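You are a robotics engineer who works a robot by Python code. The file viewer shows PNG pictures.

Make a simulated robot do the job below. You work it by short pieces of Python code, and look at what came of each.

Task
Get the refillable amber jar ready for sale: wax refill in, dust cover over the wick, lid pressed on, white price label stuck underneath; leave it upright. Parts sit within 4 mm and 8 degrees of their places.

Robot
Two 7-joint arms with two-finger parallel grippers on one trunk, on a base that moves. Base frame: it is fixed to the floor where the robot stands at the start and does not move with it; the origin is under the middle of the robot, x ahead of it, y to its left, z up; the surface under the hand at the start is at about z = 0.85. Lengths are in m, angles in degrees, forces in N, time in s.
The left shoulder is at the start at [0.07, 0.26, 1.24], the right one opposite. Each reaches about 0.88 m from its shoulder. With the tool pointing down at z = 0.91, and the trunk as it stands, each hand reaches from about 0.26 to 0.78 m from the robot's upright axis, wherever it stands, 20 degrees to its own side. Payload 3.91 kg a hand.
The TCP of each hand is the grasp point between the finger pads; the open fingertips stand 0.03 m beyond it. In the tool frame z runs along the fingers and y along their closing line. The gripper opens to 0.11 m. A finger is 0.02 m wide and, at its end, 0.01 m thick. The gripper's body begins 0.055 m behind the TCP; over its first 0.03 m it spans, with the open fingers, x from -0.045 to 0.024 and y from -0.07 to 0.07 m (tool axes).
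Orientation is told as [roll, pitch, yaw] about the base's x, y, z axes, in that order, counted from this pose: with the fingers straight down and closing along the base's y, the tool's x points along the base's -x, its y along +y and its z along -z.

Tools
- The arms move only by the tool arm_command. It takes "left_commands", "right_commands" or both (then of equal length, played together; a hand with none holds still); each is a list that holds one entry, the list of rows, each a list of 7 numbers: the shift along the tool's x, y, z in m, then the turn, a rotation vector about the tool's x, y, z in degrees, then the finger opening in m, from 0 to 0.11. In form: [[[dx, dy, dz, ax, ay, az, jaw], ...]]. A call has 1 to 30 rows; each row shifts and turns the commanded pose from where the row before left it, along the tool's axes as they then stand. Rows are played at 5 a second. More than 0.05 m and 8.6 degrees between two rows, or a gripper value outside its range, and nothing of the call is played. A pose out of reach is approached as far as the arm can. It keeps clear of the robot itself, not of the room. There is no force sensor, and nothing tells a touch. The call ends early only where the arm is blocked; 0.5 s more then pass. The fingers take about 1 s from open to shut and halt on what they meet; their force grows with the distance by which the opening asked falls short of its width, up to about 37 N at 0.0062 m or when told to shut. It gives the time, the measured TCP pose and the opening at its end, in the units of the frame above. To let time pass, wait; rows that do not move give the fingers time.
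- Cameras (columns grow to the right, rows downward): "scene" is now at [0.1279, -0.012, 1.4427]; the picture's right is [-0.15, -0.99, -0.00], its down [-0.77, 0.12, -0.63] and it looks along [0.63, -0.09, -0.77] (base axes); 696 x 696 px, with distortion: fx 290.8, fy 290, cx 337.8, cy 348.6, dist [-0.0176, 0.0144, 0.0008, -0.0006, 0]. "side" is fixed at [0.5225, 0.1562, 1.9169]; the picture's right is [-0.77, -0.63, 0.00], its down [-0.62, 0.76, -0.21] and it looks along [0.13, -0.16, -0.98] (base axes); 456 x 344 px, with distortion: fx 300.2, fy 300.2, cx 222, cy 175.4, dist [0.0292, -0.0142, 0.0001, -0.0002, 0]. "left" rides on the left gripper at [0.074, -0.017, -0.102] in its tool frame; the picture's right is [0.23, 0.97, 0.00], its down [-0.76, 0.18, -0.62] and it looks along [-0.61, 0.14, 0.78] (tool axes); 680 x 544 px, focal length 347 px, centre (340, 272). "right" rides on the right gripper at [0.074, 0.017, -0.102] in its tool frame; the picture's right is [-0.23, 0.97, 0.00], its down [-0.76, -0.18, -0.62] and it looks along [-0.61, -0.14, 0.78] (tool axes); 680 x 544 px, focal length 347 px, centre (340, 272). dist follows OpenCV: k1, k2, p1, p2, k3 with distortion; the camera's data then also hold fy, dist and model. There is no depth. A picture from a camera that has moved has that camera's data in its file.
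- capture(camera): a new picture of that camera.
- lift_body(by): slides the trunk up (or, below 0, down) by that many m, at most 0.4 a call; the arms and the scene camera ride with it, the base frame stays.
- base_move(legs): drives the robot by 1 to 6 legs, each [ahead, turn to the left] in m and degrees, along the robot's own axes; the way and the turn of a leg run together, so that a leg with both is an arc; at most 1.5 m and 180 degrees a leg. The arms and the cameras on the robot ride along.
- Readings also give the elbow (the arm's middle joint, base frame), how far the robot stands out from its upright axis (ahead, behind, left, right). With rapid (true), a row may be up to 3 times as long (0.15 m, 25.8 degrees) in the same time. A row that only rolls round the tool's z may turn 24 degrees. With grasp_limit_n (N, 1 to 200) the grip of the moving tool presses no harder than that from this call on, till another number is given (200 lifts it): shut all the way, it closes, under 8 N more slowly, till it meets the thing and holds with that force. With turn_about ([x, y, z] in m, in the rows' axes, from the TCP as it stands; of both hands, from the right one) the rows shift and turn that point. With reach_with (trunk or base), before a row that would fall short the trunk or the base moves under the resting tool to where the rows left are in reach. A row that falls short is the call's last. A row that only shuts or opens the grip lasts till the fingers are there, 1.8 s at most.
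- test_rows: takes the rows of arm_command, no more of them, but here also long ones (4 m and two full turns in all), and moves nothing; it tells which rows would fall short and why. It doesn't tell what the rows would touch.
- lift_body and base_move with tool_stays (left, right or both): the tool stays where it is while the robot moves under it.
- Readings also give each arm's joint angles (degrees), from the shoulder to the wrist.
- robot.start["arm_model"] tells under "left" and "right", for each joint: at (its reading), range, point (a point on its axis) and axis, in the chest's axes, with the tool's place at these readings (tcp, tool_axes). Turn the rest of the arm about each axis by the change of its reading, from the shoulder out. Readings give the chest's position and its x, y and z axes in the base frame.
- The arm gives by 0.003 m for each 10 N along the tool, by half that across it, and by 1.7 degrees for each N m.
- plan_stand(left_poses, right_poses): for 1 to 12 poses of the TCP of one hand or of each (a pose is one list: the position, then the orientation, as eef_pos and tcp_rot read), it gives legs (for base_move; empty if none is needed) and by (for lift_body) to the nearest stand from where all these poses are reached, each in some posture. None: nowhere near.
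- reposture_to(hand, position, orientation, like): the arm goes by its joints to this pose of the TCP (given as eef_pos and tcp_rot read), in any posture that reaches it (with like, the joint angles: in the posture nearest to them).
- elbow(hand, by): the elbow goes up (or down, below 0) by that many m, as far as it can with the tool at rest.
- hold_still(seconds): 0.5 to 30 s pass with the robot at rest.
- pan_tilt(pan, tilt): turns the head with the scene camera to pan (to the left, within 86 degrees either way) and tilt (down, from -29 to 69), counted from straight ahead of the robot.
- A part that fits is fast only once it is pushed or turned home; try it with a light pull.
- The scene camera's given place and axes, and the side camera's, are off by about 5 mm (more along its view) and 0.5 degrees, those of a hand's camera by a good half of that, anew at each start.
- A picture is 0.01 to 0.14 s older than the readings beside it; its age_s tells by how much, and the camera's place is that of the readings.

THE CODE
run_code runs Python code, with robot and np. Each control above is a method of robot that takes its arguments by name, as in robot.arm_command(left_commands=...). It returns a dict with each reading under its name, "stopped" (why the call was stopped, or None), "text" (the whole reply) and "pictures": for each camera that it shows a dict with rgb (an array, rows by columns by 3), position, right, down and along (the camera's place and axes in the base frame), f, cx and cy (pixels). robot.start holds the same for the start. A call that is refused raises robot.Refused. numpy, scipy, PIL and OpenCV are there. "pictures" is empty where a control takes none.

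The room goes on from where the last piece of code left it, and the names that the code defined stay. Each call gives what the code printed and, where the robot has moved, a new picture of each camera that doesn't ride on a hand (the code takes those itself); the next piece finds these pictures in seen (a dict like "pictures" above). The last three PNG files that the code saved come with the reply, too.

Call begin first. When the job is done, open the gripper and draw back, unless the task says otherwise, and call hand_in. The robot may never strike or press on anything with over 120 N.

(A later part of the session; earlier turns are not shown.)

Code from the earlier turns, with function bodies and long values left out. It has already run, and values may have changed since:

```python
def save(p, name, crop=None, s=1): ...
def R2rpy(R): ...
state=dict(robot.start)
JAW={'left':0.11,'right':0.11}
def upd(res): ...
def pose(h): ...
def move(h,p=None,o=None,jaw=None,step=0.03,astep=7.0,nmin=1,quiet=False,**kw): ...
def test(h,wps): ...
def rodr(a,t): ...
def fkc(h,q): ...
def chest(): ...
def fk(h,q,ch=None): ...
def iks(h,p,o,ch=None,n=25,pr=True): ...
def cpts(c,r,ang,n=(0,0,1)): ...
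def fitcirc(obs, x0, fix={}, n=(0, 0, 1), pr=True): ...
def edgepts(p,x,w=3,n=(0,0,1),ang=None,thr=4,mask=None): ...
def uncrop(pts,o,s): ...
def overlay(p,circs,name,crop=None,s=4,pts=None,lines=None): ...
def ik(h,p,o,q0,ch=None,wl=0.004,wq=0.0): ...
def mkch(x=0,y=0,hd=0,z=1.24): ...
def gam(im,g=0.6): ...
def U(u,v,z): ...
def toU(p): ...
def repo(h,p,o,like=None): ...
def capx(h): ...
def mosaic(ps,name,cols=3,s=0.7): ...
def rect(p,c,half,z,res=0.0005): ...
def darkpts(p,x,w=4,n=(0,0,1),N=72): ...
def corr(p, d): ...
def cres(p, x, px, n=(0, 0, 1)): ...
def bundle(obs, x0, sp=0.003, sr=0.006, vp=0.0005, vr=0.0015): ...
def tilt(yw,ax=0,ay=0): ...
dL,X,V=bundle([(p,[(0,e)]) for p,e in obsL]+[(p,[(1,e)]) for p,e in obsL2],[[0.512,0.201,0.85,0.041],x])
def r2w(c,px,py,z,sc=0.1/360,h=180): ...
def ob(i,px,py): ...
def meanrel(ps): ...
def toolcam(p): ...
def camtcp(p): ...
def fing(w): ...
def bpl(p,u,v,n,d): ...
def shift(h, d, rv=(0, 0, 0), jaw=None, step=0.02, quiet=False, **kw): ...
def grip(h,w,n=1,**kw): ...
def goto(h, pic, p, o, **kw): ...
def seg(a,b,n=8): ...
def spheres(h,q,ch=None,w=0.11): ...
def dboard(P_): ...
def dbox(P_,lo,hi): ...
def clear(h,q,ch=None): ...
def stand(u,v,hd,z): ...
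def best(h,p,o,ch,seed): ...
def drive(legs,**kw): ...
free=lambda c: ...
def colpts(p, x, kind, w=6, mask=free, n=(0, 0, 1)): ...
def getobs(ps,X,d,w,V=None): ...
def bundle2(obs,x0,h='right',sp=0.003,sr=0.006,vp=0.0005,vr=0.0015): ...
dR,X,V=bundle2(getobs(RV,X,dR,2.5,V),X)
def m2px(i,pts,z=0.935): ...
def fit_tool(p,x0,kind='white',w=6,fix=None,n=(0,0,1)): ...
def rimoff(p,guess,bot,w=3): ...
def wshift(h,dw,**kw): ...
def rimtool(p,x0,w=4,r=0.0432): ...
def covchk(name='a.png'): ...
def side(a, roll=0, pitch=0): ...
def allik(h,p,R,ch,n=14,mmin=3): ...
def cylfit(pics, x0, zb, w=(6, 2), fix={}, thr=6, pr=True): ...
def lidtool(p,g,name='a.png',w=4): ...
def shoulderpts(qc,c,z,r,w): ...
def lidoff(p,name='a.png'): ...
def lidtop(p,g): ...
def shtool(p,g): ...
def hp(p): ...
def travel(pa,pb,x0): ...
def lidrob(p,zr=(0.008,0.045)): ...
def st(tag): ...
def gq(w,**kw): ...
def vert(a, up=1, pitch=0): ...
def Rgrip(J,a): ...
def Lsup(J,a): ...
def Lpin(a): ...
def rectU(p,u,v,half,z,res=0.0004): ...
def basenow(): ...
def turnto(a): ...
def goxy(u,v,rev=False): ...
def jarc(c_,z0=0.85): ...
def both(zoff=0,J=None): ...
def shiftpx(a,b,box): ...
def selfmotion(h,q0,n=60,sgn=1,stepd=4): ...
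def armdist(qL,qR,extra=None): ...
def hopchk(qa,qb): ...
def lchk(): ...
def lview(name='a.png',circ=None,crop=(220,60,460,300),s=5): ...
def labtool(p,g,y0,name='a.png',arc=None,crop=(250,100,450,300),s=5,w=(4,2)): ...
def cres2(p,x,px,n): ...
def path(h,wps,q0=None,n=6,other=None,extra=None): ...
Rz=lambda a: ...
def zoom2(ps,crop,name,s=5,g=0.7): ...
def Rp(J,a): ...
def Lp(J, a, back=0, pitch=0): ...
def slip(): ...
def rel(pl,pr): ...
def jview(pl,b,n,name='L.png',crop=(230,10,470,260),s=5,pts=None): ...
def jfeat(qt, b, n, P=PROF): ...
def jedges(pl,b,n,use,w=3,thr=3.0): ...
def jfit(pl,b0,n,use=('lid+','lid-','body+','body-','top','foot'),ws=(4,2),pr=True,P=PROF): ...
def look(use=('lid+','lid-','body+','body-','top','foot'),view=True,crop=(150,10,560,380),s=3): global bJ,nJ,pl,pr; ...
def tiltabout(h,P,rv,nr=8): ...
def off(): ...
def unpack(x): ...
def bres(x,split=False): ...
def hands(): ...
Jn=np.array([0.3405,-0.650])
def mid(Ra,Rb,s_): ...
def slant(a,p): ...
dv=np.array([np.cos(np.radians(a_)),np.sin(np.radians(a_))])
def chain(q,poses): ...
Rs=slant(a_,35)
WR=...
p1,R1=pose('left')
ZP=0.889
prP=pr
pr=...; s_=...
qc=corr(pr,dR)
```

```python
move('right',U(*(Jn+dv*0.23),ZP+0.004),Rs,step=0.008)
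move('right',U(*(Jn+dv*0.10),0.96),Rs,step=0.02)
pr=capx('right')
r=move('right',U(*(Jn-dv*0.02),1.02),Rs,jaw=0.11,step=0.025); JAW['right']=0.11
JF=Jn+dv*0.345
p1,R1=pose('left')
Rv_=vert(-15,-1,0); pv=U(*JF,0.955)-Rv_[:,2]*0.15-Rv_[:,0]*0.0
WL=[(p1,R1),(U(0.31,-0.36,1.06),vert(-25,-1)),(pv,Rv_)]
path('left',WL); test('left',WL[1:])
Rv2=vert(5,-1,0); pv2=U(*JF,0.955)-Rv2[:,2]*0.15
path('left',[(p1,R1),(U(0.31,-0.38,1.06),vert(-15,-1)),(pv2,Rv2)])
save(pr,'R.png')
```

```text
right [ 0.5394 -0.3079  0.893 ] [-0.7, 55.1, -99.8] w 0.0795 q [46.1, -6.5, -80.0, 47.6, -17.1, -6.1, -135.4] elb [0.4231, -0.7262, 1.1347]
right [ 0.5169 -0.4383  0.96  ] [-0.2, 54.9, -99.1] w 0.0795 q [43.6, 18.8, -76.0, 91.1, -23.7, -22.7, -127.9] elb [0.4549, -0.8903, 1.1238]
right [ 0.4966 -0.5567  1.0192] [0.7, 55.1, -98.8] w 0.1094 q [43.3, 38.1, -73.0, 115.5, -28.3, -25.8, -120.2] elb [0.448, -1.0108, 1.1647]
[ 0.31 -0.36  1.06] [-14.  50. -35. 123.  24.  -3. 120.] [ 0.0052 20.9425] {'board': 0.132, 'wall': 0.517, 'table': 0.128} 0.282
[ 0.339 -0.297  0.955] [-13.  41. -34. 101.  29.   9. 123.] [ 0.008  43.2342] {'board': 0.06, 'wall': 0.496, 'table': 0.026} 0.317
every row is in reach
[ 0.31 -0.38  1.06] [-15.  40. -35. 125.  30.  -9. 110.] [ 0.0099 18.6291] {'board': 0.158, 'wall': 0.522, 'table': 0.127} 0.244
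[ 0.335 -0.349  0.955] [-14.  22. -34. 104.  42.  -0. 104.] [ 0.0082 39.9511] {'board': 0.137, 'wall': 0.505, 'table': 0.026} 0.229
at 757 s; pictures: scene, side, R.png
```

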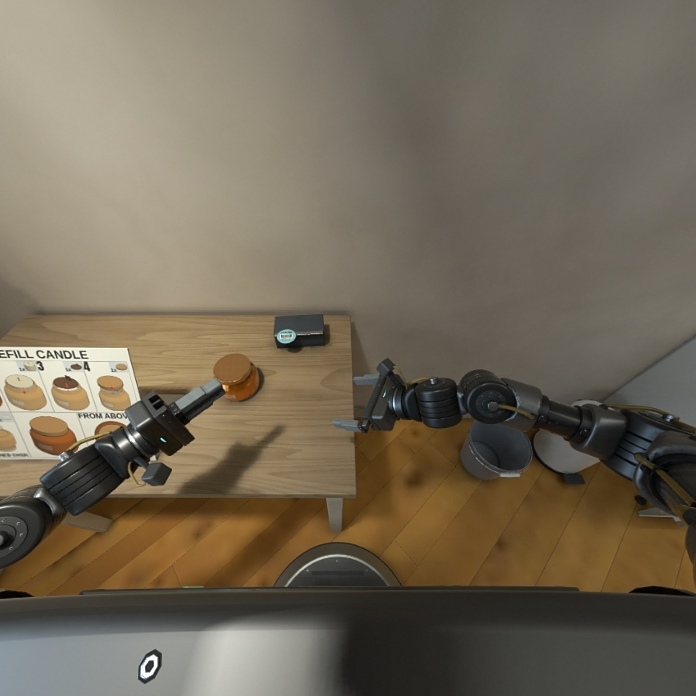

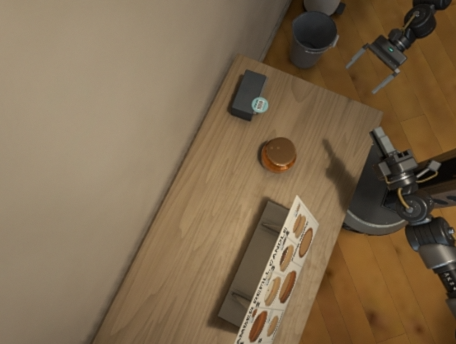

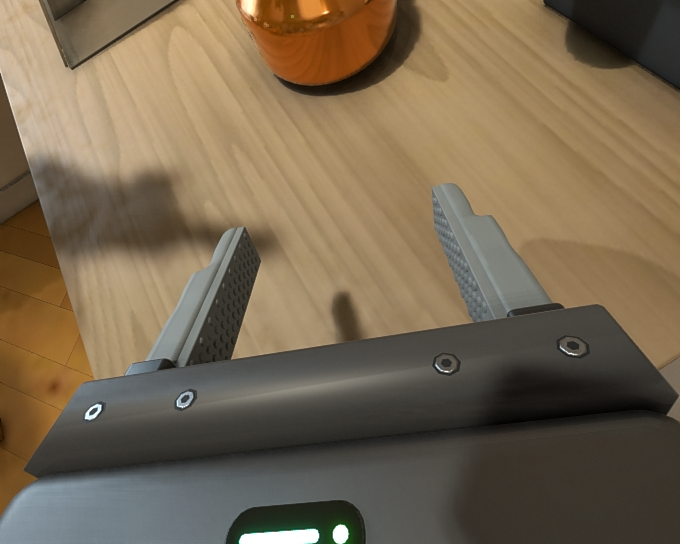

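```python
r=move('left',U(0.31,-0.38,1.06),vert(-15,-1),jaw=0.11,step=0.025); JAW['left']=0.11; lchk()
pv2=U(*JF,0.945)-Rv2[:,2]*0.15
r=move('left',pv2,Rv2,step=0.015); lchk()
pl=capx('left'); t,R=camtcp(pl)
b0=R.T@(U(*JF,0.85)-t); n0=R.T@np.array([0,0,1.]); print(b0)
b2,pts=jfit(pl,b0,n0,use=('lid+','lid-','body+','body-','foot'),ws=(5,3,2))
print('jar U',toU(t+R@b2))
qt=toolcam(pl); qt['rgb']=(255*(pl['rgb']/255.)**0.7).astype('uint8')
save(qt,'R.png',crop=(290,20,530,260),s=5)
jview(pl,b2,n0,'L.png',crop=(290,20,530,260),s=5)
```

```text
left [ 0.3987 -0.286   1.0568] [-90.4, 0.0, 90.2] w 0.1103 q [-15.3, 38.3, -36.5, 124.8, 31.8, -8.2, 107.0] elb [-0.0702, -0.1684, 1.0844]
    {'board': 0.165, 'wall': 0.527, 'table': 0.123} arm/jar 0.235 elbU [-0.11 -0.14  1.08]
left [ 0.4146 -0.2487  0.9497] [-89.9, 0.0, 110.2] w 0.1103 q [-13.7, 20.5, -33.2, 100.6, 42.0, 3.0, 104.8] elb [-0.0454, -0.2705, 1.0305]
    {'board': 0.136, 'wall': 0.507, 'table': 0.013} arm/jar 0.158 elbU [-0.12 -0.25  1.03]
[0.     0.0991 0.1508]
jar [-0.0004  0.099   0.1526] {'lid+': (7, 0.47), 'lid-': (7, -0.5), 'body+': (16, -0.04), 'body-': (16, 0.25), 'foot': (23, -0.02)}
jar U [ 0.4859 -0.3358  0.8501]
at 761 s; pictures: scene, side, R.png, L.png
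```

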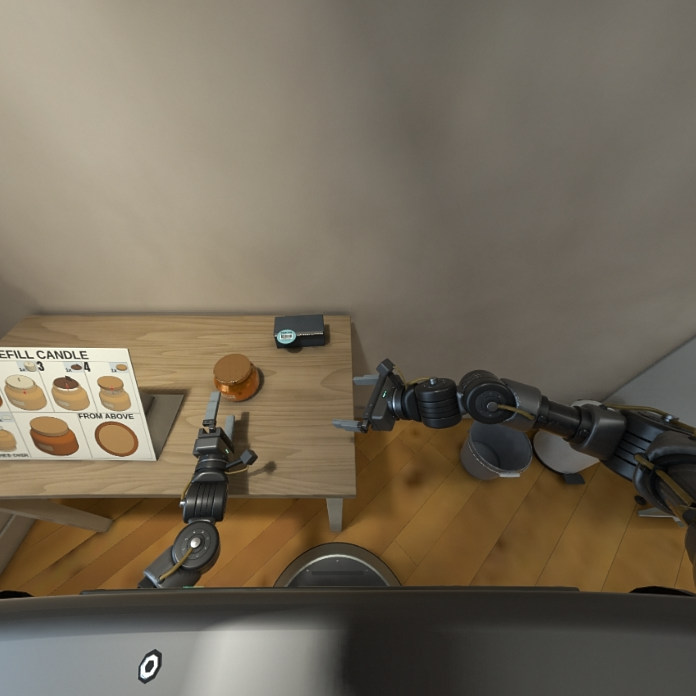

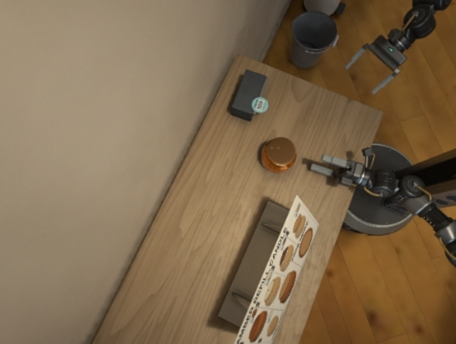

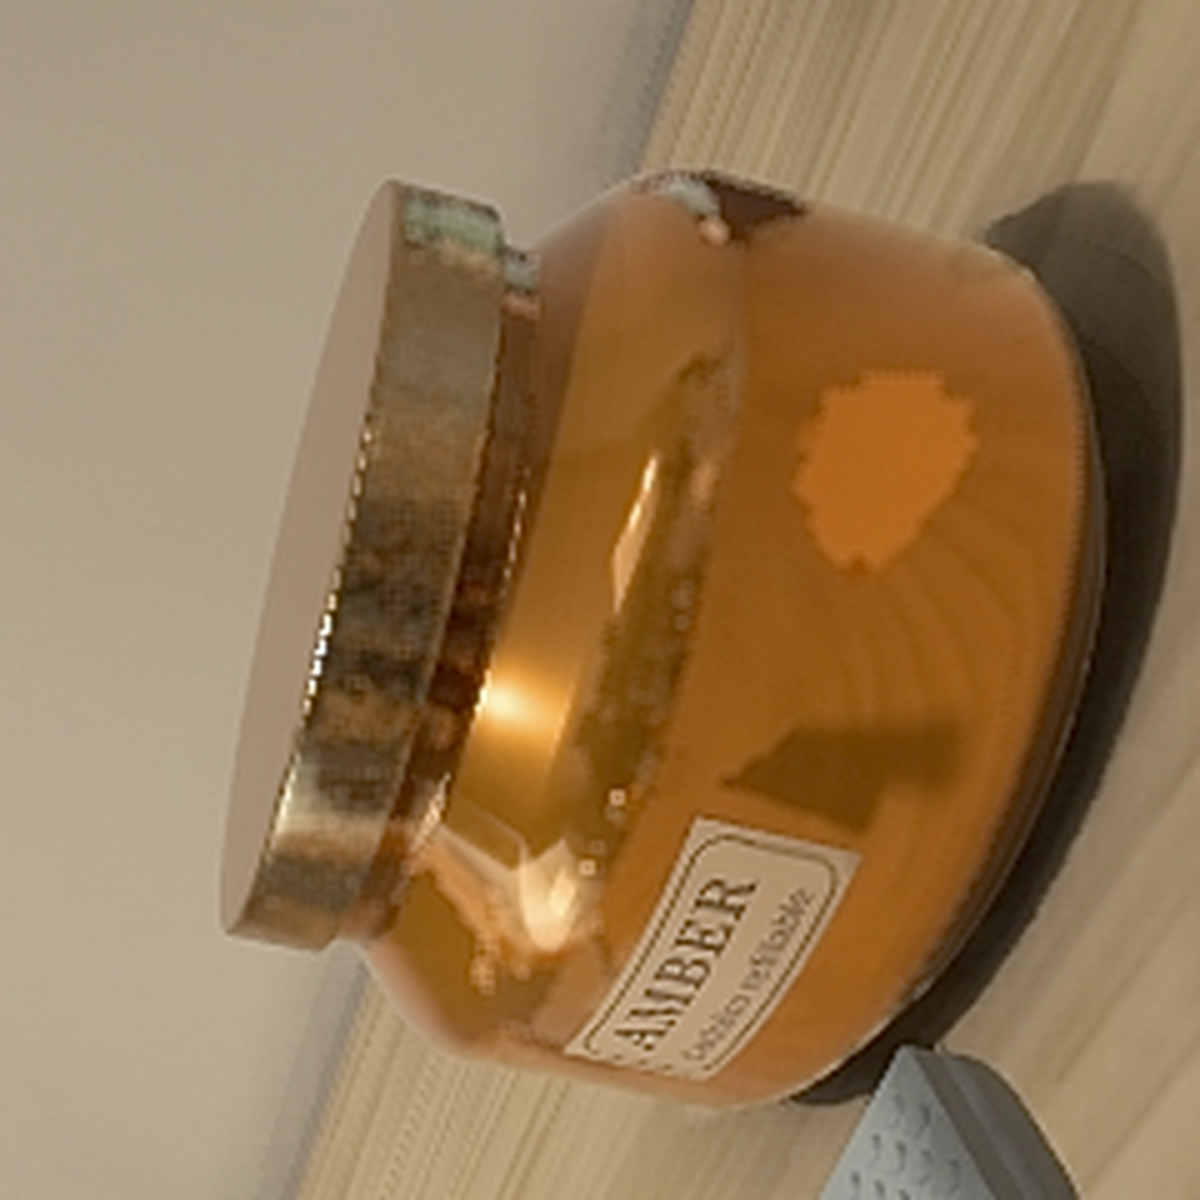

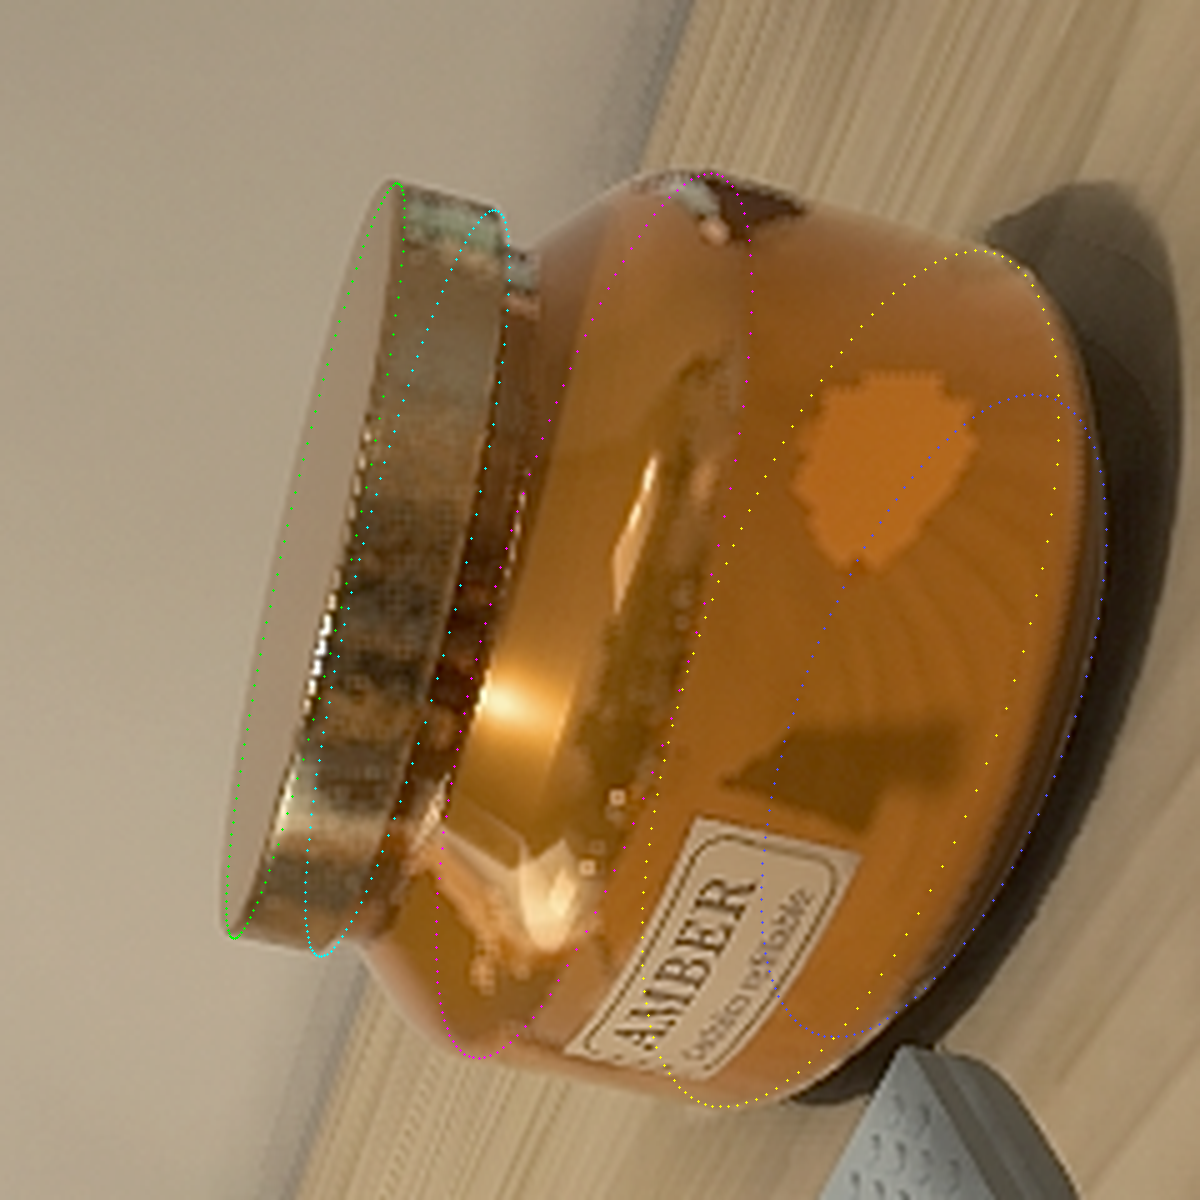

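```python
r=move('left',U(0.31,-0.38,1.06),vert(-15,-1),step=0.025)
r=move('left',U(0.27,-0.40,1.15),vert(-45,-1,0),step=0.025); lchk()
robot.hold_still(seconds=3)
s0=robot.start['pictures']['side']; s1=robot.capture(camera='side')['pictures']['side']
zoom2([s0,s1],(150,0,456,344),'A.png',s=2.4,g=0.8)
zoom2([s0,s1],(215,55,290,135),'B.png',s=9,g=0.6)
print(state['left_gripper_width'],state['right_gripper_width'])
```

```text
left [ 0.3989 -0.2819  1.0595] [-90.1, -0.1, 90.6] w 0.1103 q [-15.4, 38.3, -35.8, 125.0, 31.5, -8.7, 107.1] elb [-0.0709, -0.1711, 1.0844]
left [ 0.367  -0.3148  1.1497] [-89.8, 0.4, 60.4] w 0.1103 q [-9.9, 63.7, -34.7, 136.4, 13.3, -1.7, 130.2] elb [-0.0473, -0.0491, 1.2003]
    {'board': 0.187, 'wall': 0.539, 'table': 0.214} arm/jar 0.292 elbU [-0.06 -0.03  1.2 ]
0.1103 0.1094
at 767 s; pictures: scene, side, A.png, B.png
```

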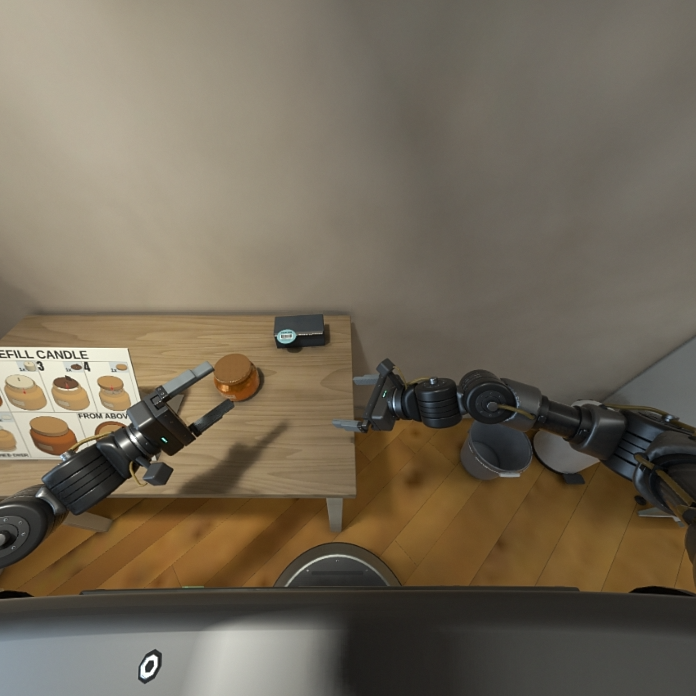

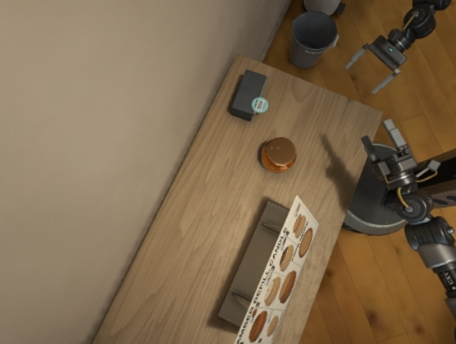

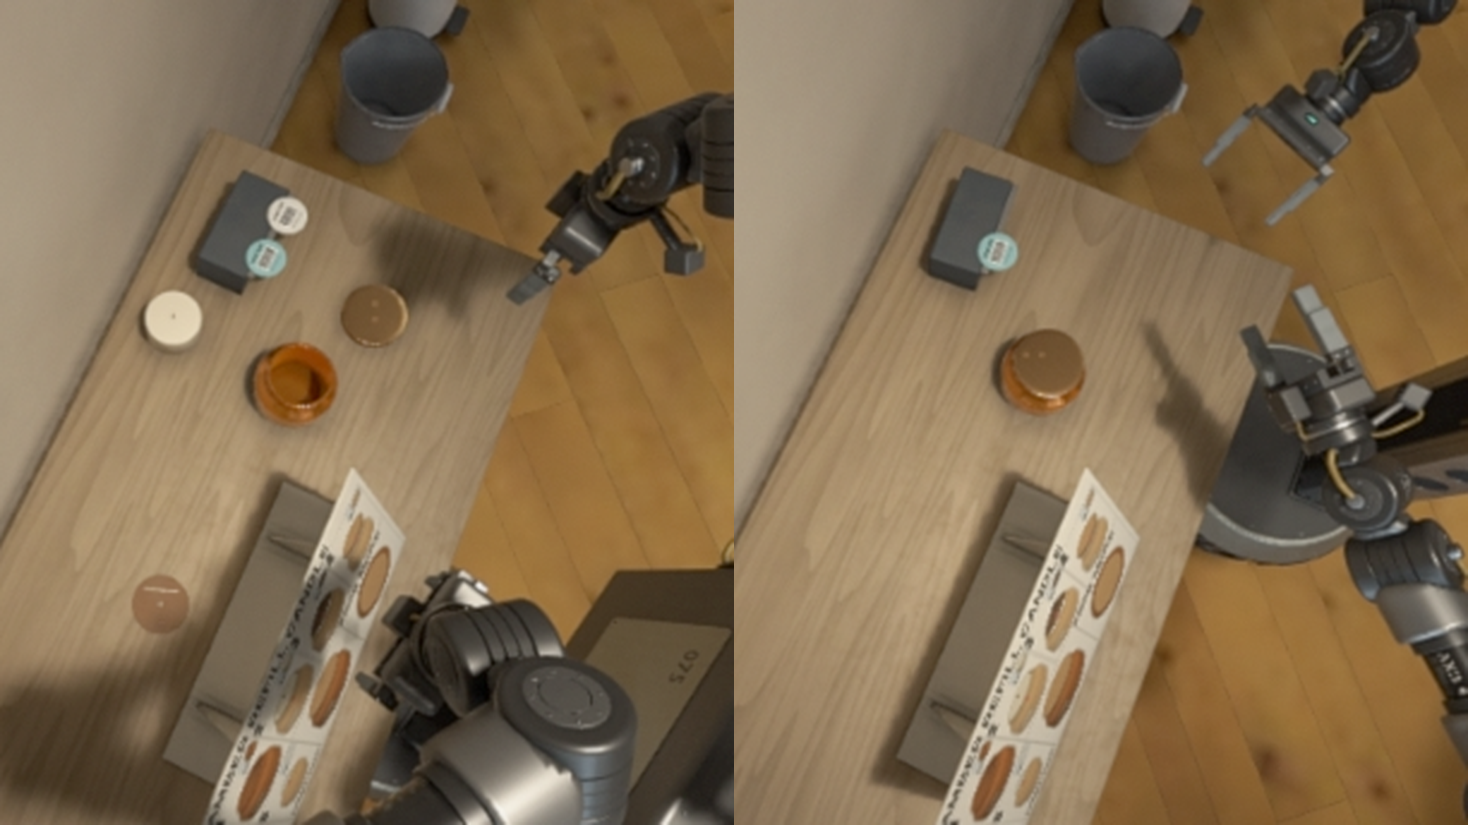

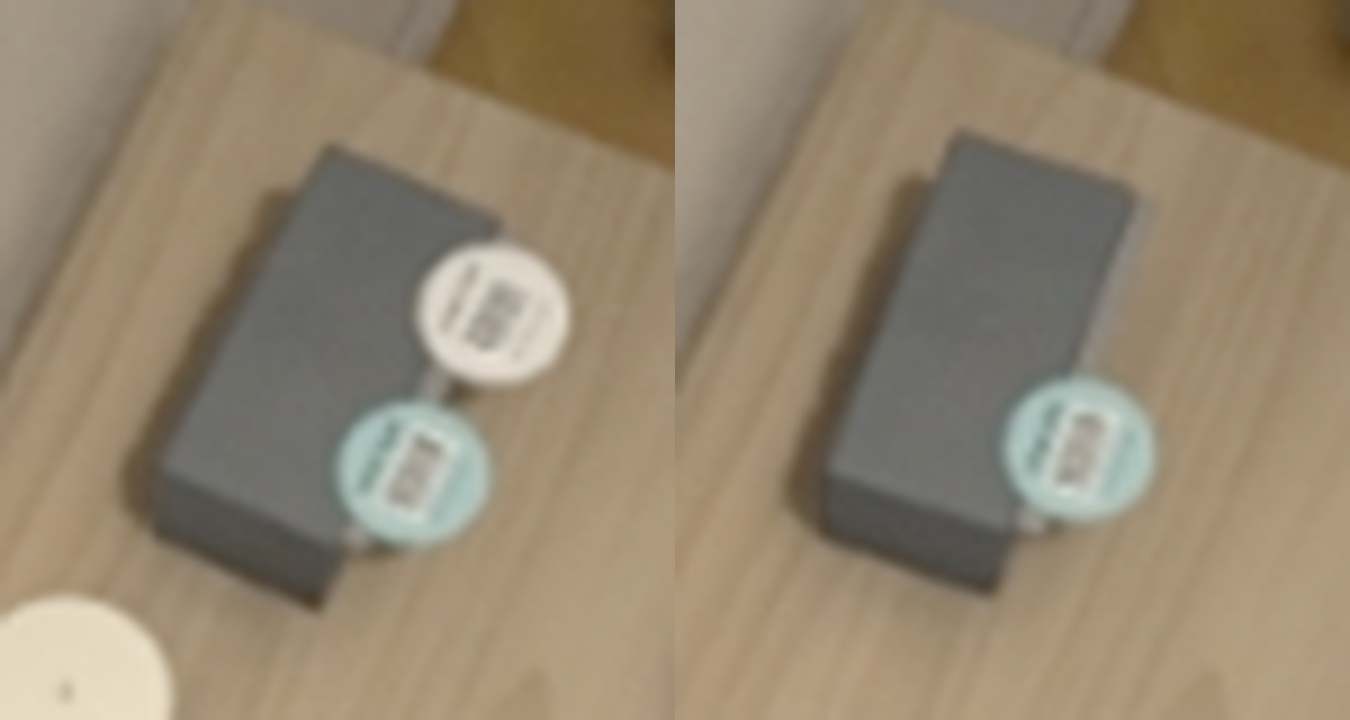

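```python
JF=np.array([0.485,-0.336])
Rp_=vert(0,-1,-45); tipT=np.array([0,0.008,0.0305])
def presspose(zc): return U(*JF,zc)-Rp_@tipT
p1,R1=pose('left')
WL=[(p1,R1),(U(0.36,-0.37,1.10),vert(-15,-1,-20)),(presspose(0.99),Rp_),(presspose(0.935),Rp_)]
path('left',WL); test('left',WL[1:])
```

```text
[ 0.36 -0.37  1.1 ] [  1.  50. -35. 133.  13. -42. 130.] [ 0.0147 11.1159] {'board': 0.144, 'wall': 0.456, 'table': 0.19} 0.258
[ 0.469 -0.336  1.017] [ 18.  34. -33. 109.  -7. -67. 142.] [ 0.0372 30.4721] {'board': 0.122, 'wall': 0.328, 'table': 0.137} 0.248
[ 0.469 -0.336  0.962] [ 16.  30. -25. 101. -22. -61. 146.] [ 0.0024 26.1895] {'board': 0.09, 'wall': 0.311, 'table': 0.102} 0.269
every row is in reach
at 767 s; pictures: scene, side
```

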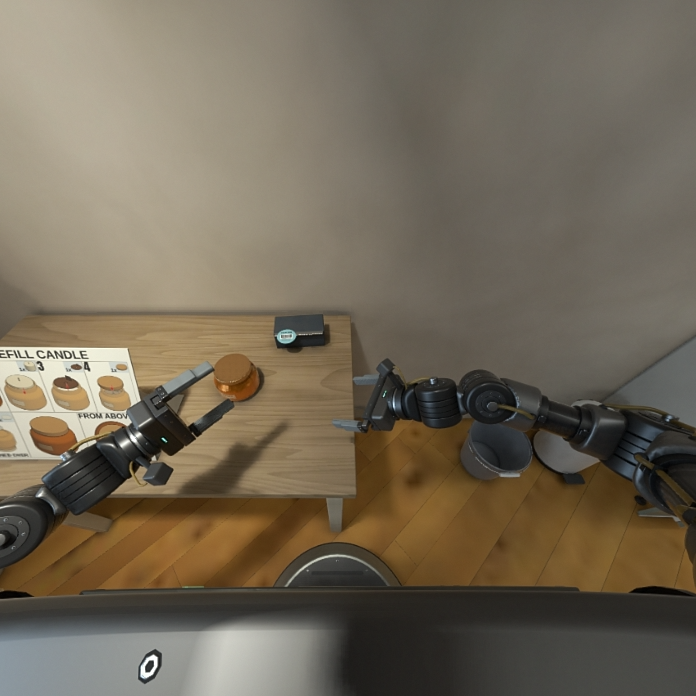

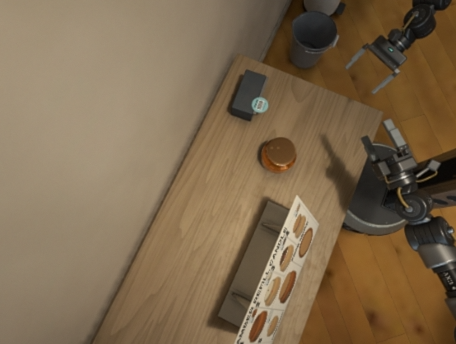

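```python
grip('left',0.0,grasp_limit_n=200); JAW['left']=0.0
for p_,R_ in WL[1:3]:
    r=move('left',p_,R_,step=0.02); lchk()
    if r['stopped']: break
r=move('left',presspose(0.954),Rp_,step=0.008); lchk()
pl=capx('left'); t,R=camtcp(pl); tip=t+R@tipT; print(toU(tip),R2rpy(R))
qc=corr(pl,dL); qc['rgb']=(255*(pl['rgb']/255.)**0.7).astype('uint8')
overlay(qc,jarc(U(*JF,0.85))+[np.r_[U(*JF,0.943),0.003]],'L.png',s=1.7)
```

```text
left [ 0.3684 -0.3138  1.1497] [-89.9, 0.3, 60.5] w 0.0001 q [-9.8, 63.7, -34.7, 136.3, 13.3, -1.6, 130.2] elb [-0.0473, -0.0491, 1.2003]
left [ 0.4445 -0.2628  1.1006] [-70.0, 0.2, 90.3] w 0.0001 q [1.7, 47.2, -34.8, 134.4, 13.4, -47.7, 126.6] elb [0.0045, -0.0993, 1.119]
    {'board': 0.156, 'wall': 0.455, 'table': 0.196} arm/jar 0.247 elbU [-0.02 -0.1   1.12]
left [ 0.5423 -0.1995  1.0177] [-45.2, 0.0, 105.1] w 0.0001 q [24.3, 34.7, -26.3, 106.6, -45.4, -63.4, 171.1] elb [0.1421, -0.128, 1.1088]
    {'board': 0.09, 'wall': 0.309, 'table': 0.156} arm/jar 0.227 elbU [ 0.1  -0.16  1.11]
left [ 0.5392 -0.1971  0.9814] [-45.2, -0.1, 105.6] w 0.0001 q [18.5, 32.0, -25.6, 103.0, -28.4, -61.4, 153.7] elb [0.1215, -0.1493, 1.0856]
    {'board': 0.087, 'wall': 0.31, 'table': 0.119} arm/jar 0.206 elbU [ 0.08 -0.18  1.09]
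[ 0.485  -0.3335  0.9537] [-45.2217  -0.049  105.6173]
at 773 s; pictures: scene, side, L.png
```

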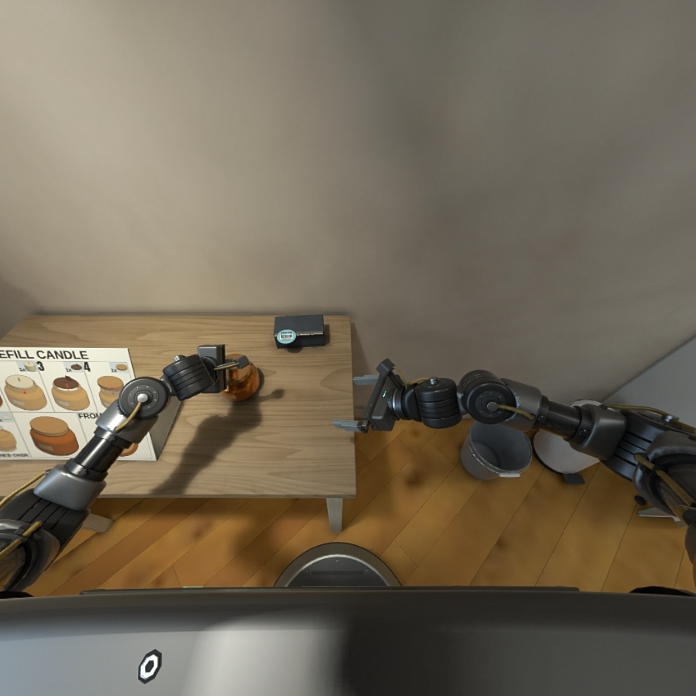

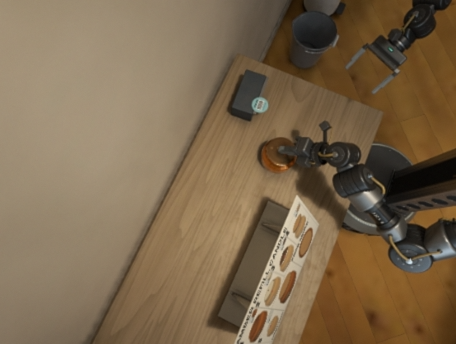

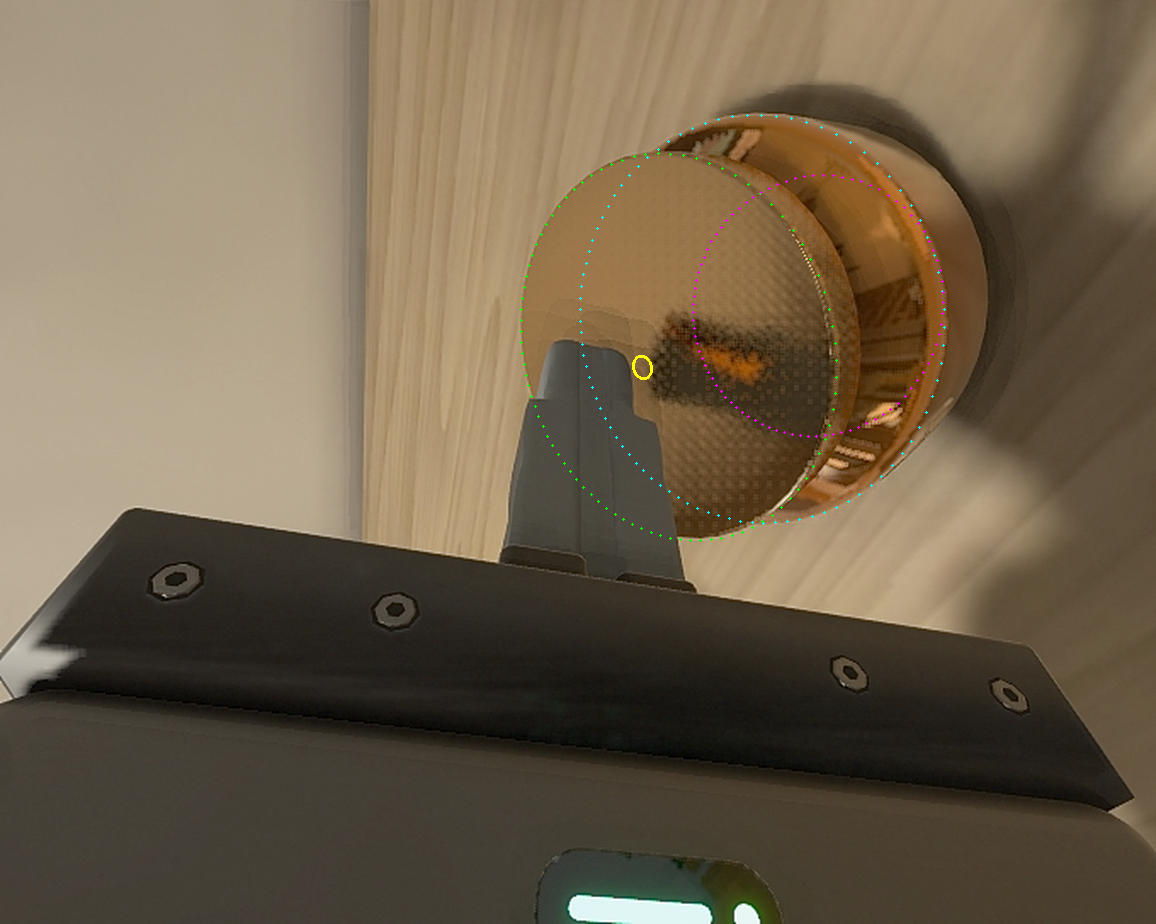

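```python
dn=Rp_.T@np.array([0,0,-1.]); lat=Rp_.T@(U(*JF,tip[2])-tip)
zc=tip[2]
shift('left',lat+dn*0.008,step=0.002,quiet=True); zc-=0.008
for k in range(6):
    pl=capx('left'); t,R=camtcp(pl); tp=t+R@tipT
    print('cmd %.4f'%zc,toU(tp),'lag %.1f'%((tp[2]-zc)*1000),R2rpy(R),state['left_gripper_width'])
    if tp[2]-zc>0.0062 or k==5: break
    r=shift('left',dn*0.0025,step=0.00125,quiet=True); zc-=0.0025
    if r['stopped']: print(r['stopped']); break
robot.hold_still(seconds=1.0)
shift('left',-dn*(0.954-zc),step=0.003)
pl=capx('left'); t,R=camtcp(pl); print(toU(t+R@tipT))
qc=corr(pl,dL); qc['rgb']=(255*(pl['rgb']/255.)**0.7).astype('uint8')
overlay(qc,jarc(U(*JF,0.85)),'L.png',s=1.7)
```

```text
cmd 0.9457 [ 0.4844 -0.3373  0.9454] lag -0.2 [-45.2485   0.0066 105.5679] 0.0001
cmd 0.9432 [ 0.4848 -0.3375  0.9445] lag 1.3 [-45.3197  -0.0518 105.5429] 0.0001
cmd 0.9407 [ 0.4847 -0.3367  0.9436] lag 3.0 [-45.4003  -0.0715 105.5358] 0.0001
cmd 0.9382 [ 0.4836 -0.3363  0.9428] lag 4.7 [-45.518    0.0426 105.6186] 0.0001
cmd 0.9357 [ 0.4855 -0.3373  0.9428] lag 7.2 [-45.8764   0.1109 105.6006] 0.0001
left [ 0.542  -0.2005  0.9809] [-45.1, -0.1, 105.5] w 0.0001 q [16.9, 29.0, -21.8, 103.1, -28.3, -62.7, 149.4] elb [0.1177, -0.1651, 1.0752]
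[ 0.4853 -0.3367  0.954 ]
at 779 s; pictures: scene, side, L.png
```

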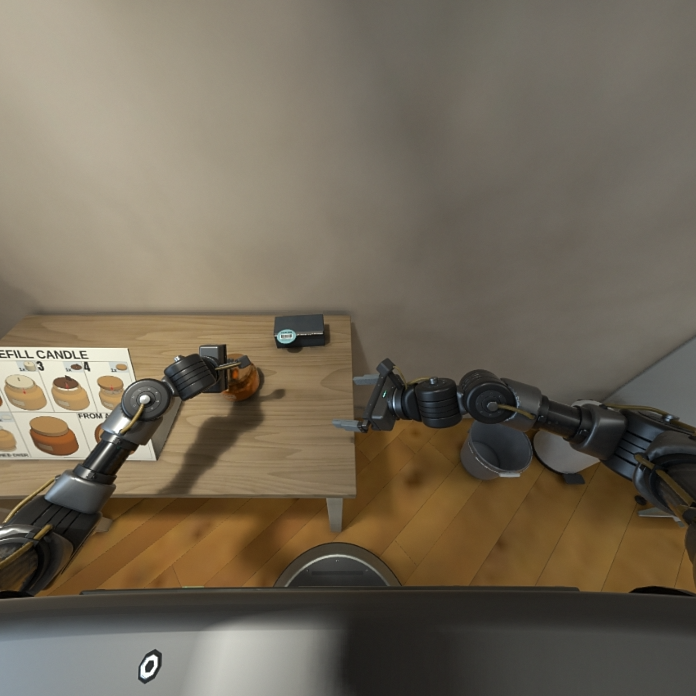

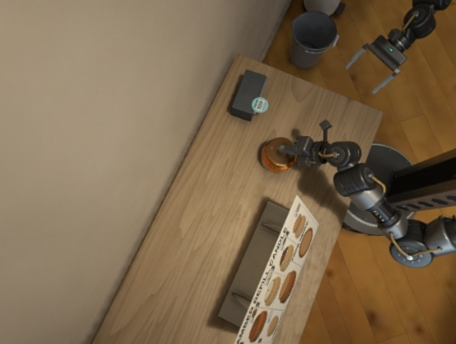

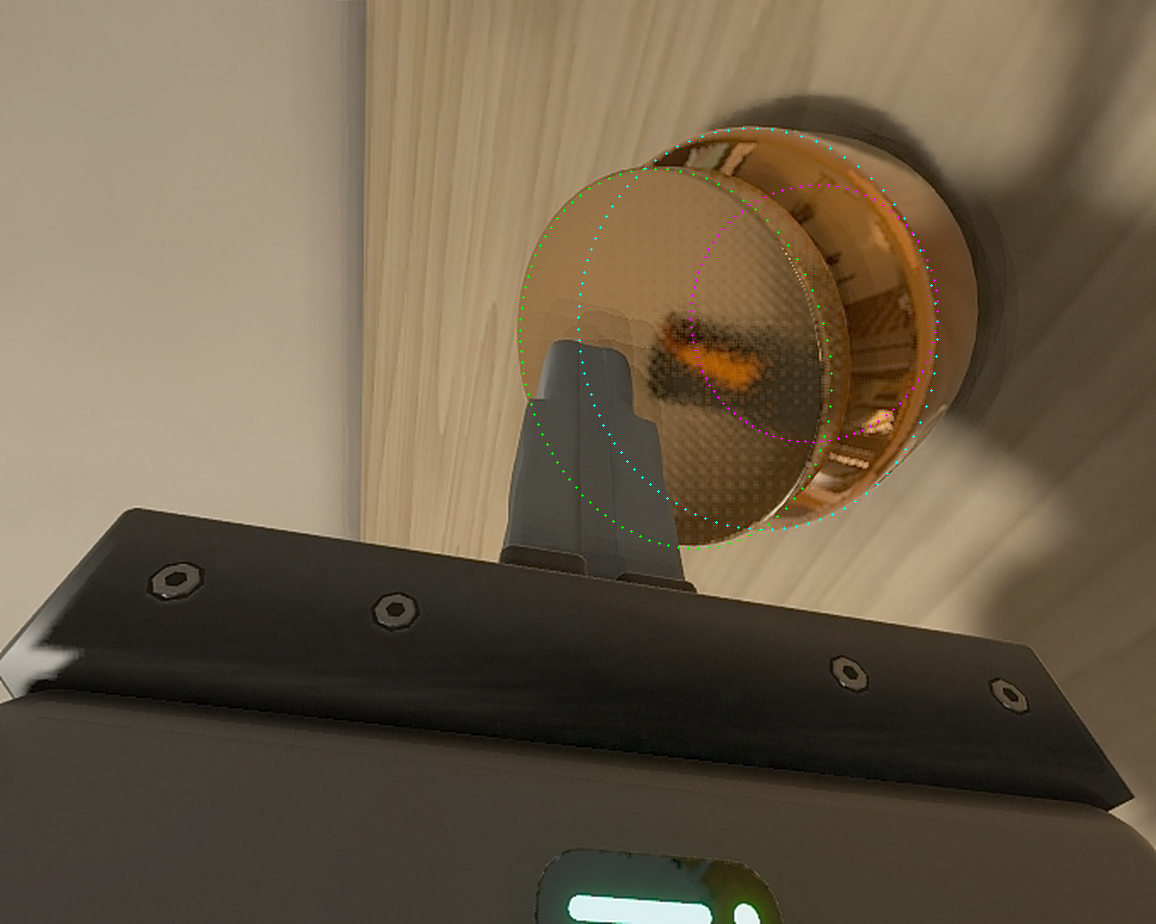

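```python
r=move('left',presspose(1.01),Rp_,step=0.012); lchk()
r=move('left',U(0.36,-0.37,1.10),vert(-15,-1,-20),step=0.02); lchk()
r=move('left',U(0.27,-0.40,1.15),vert(-45,-1,0),jaw=0.11,step=0.025); JAW['left']=0.11; lchk()
r=robot.hold_still(seconds=3); upd(r)
print(state['left_gripper_width'],state['right_gripper_width'])
s1=robot.capture(camera='side')['pictures']['side']; sc=robot.capture(camera='scene')['pictures']['scene']
zoom2([s0,s1],(150,0,456,344),'A.png',s=2.2,g=0.8)
save(sc,'S.png',crop=(120,280,440,520),s=3.5)
```

```text
left [ 0.5405 -0.1992  1.0371] [-45.1, -0.1, 105.4] w 0.0001 q [17.6, 13.7, 3.0, 108.3, -55.9, -74.0, 148.7] elb [0.1551, -0.2379, 1.0419]
    {'board': 0.1, 'wall': 0.312, 'table': 0.147} arm/jar 0.24 elbU [ 0.09 -0.27  1.04]
left [ 0.4461 -0.2618  1.1027] [-70.2, 0.2, 90.7] w 0.0001 q [-6.5, 14.7, 8.3, 134.2, -38.7, -47.8, 129.2] elb [0.0052, -0.2725, 1.0238]
    {'board': 0.155, 'wall': 0.453, 'table': 0.198} arm/jar 0.247 elbU [-0.07 -0.26  1.02]
left [ 0.3648 -0.3127  1.1483] [-90.0, 0.0, 60.2] w 0.1094 q [-19.5, 27.0, 15.5, 136.1, -43.0, 0.3, 133.0] elb [-0.0834, -0.2166, 1.0614]
    {'board': 0.184, 'wall': 0.54, 'table': 0.213} arm/jar 0.295 elbU [-0.14 -0.19  1.06]
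0.1094 0.1094
at 787 s; pictures: scene, side, A.png, S.png
```

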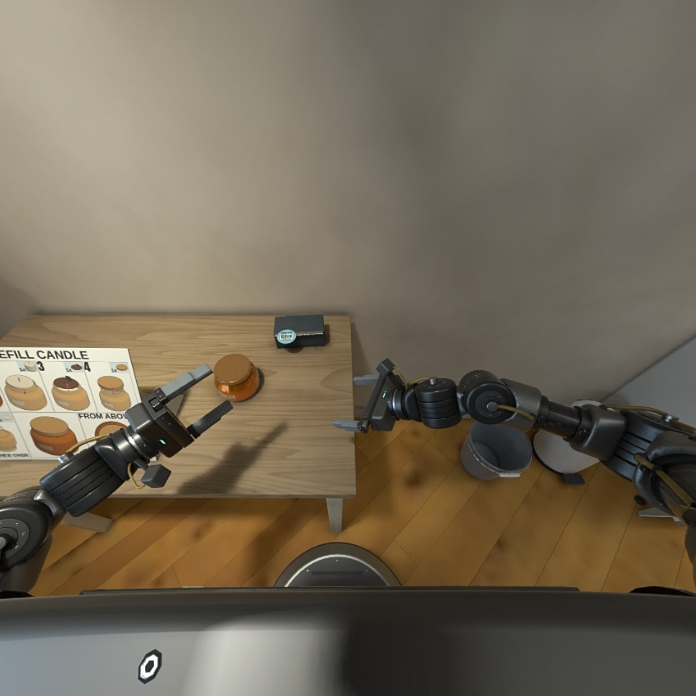

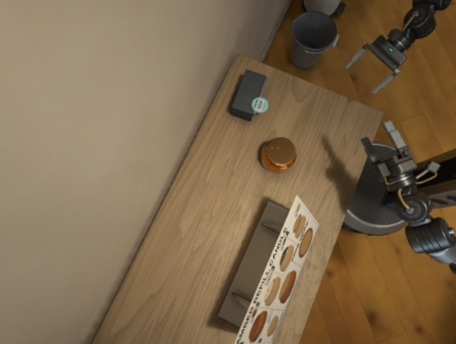

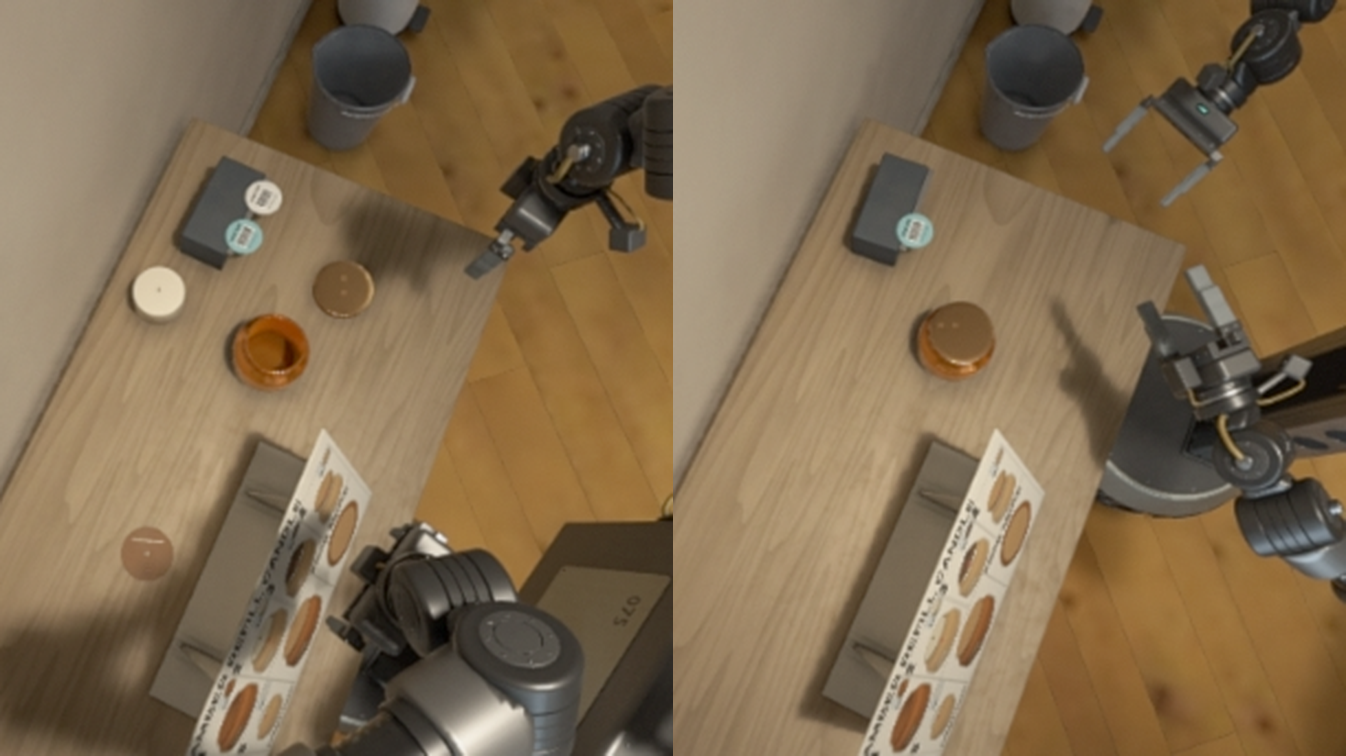

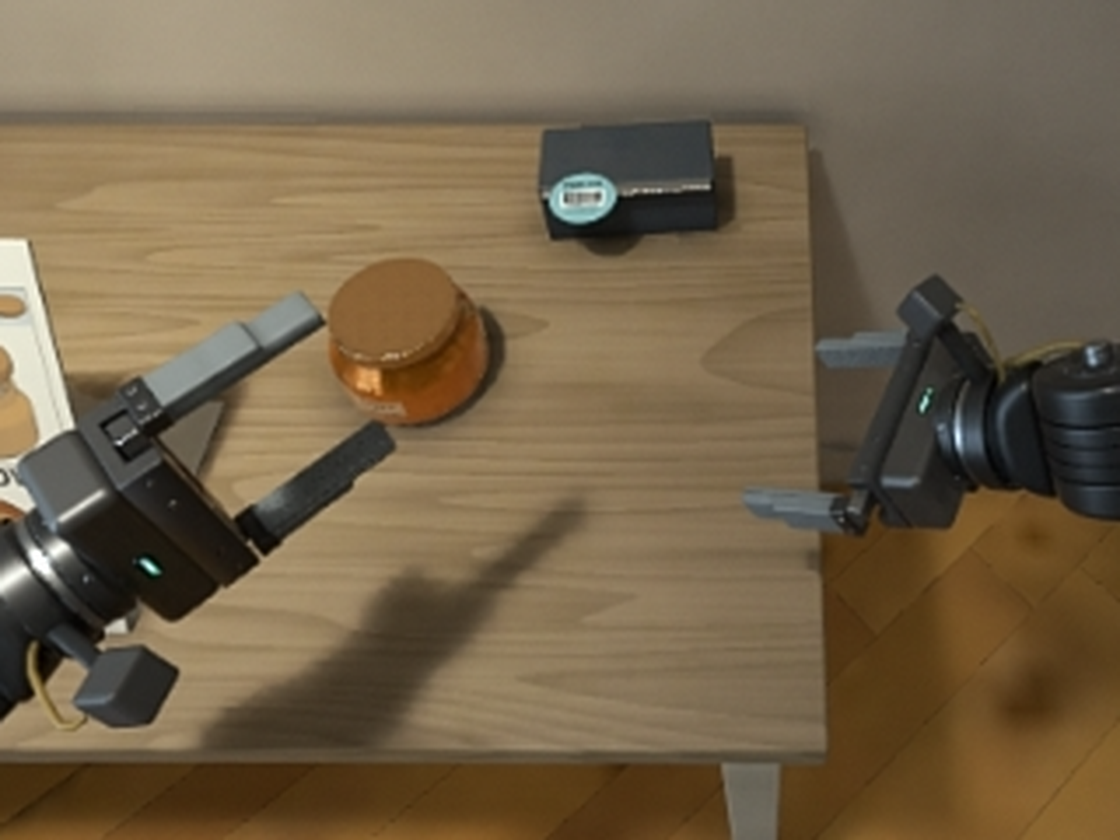

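Request:
hand_in()

```text
Handed in.
```

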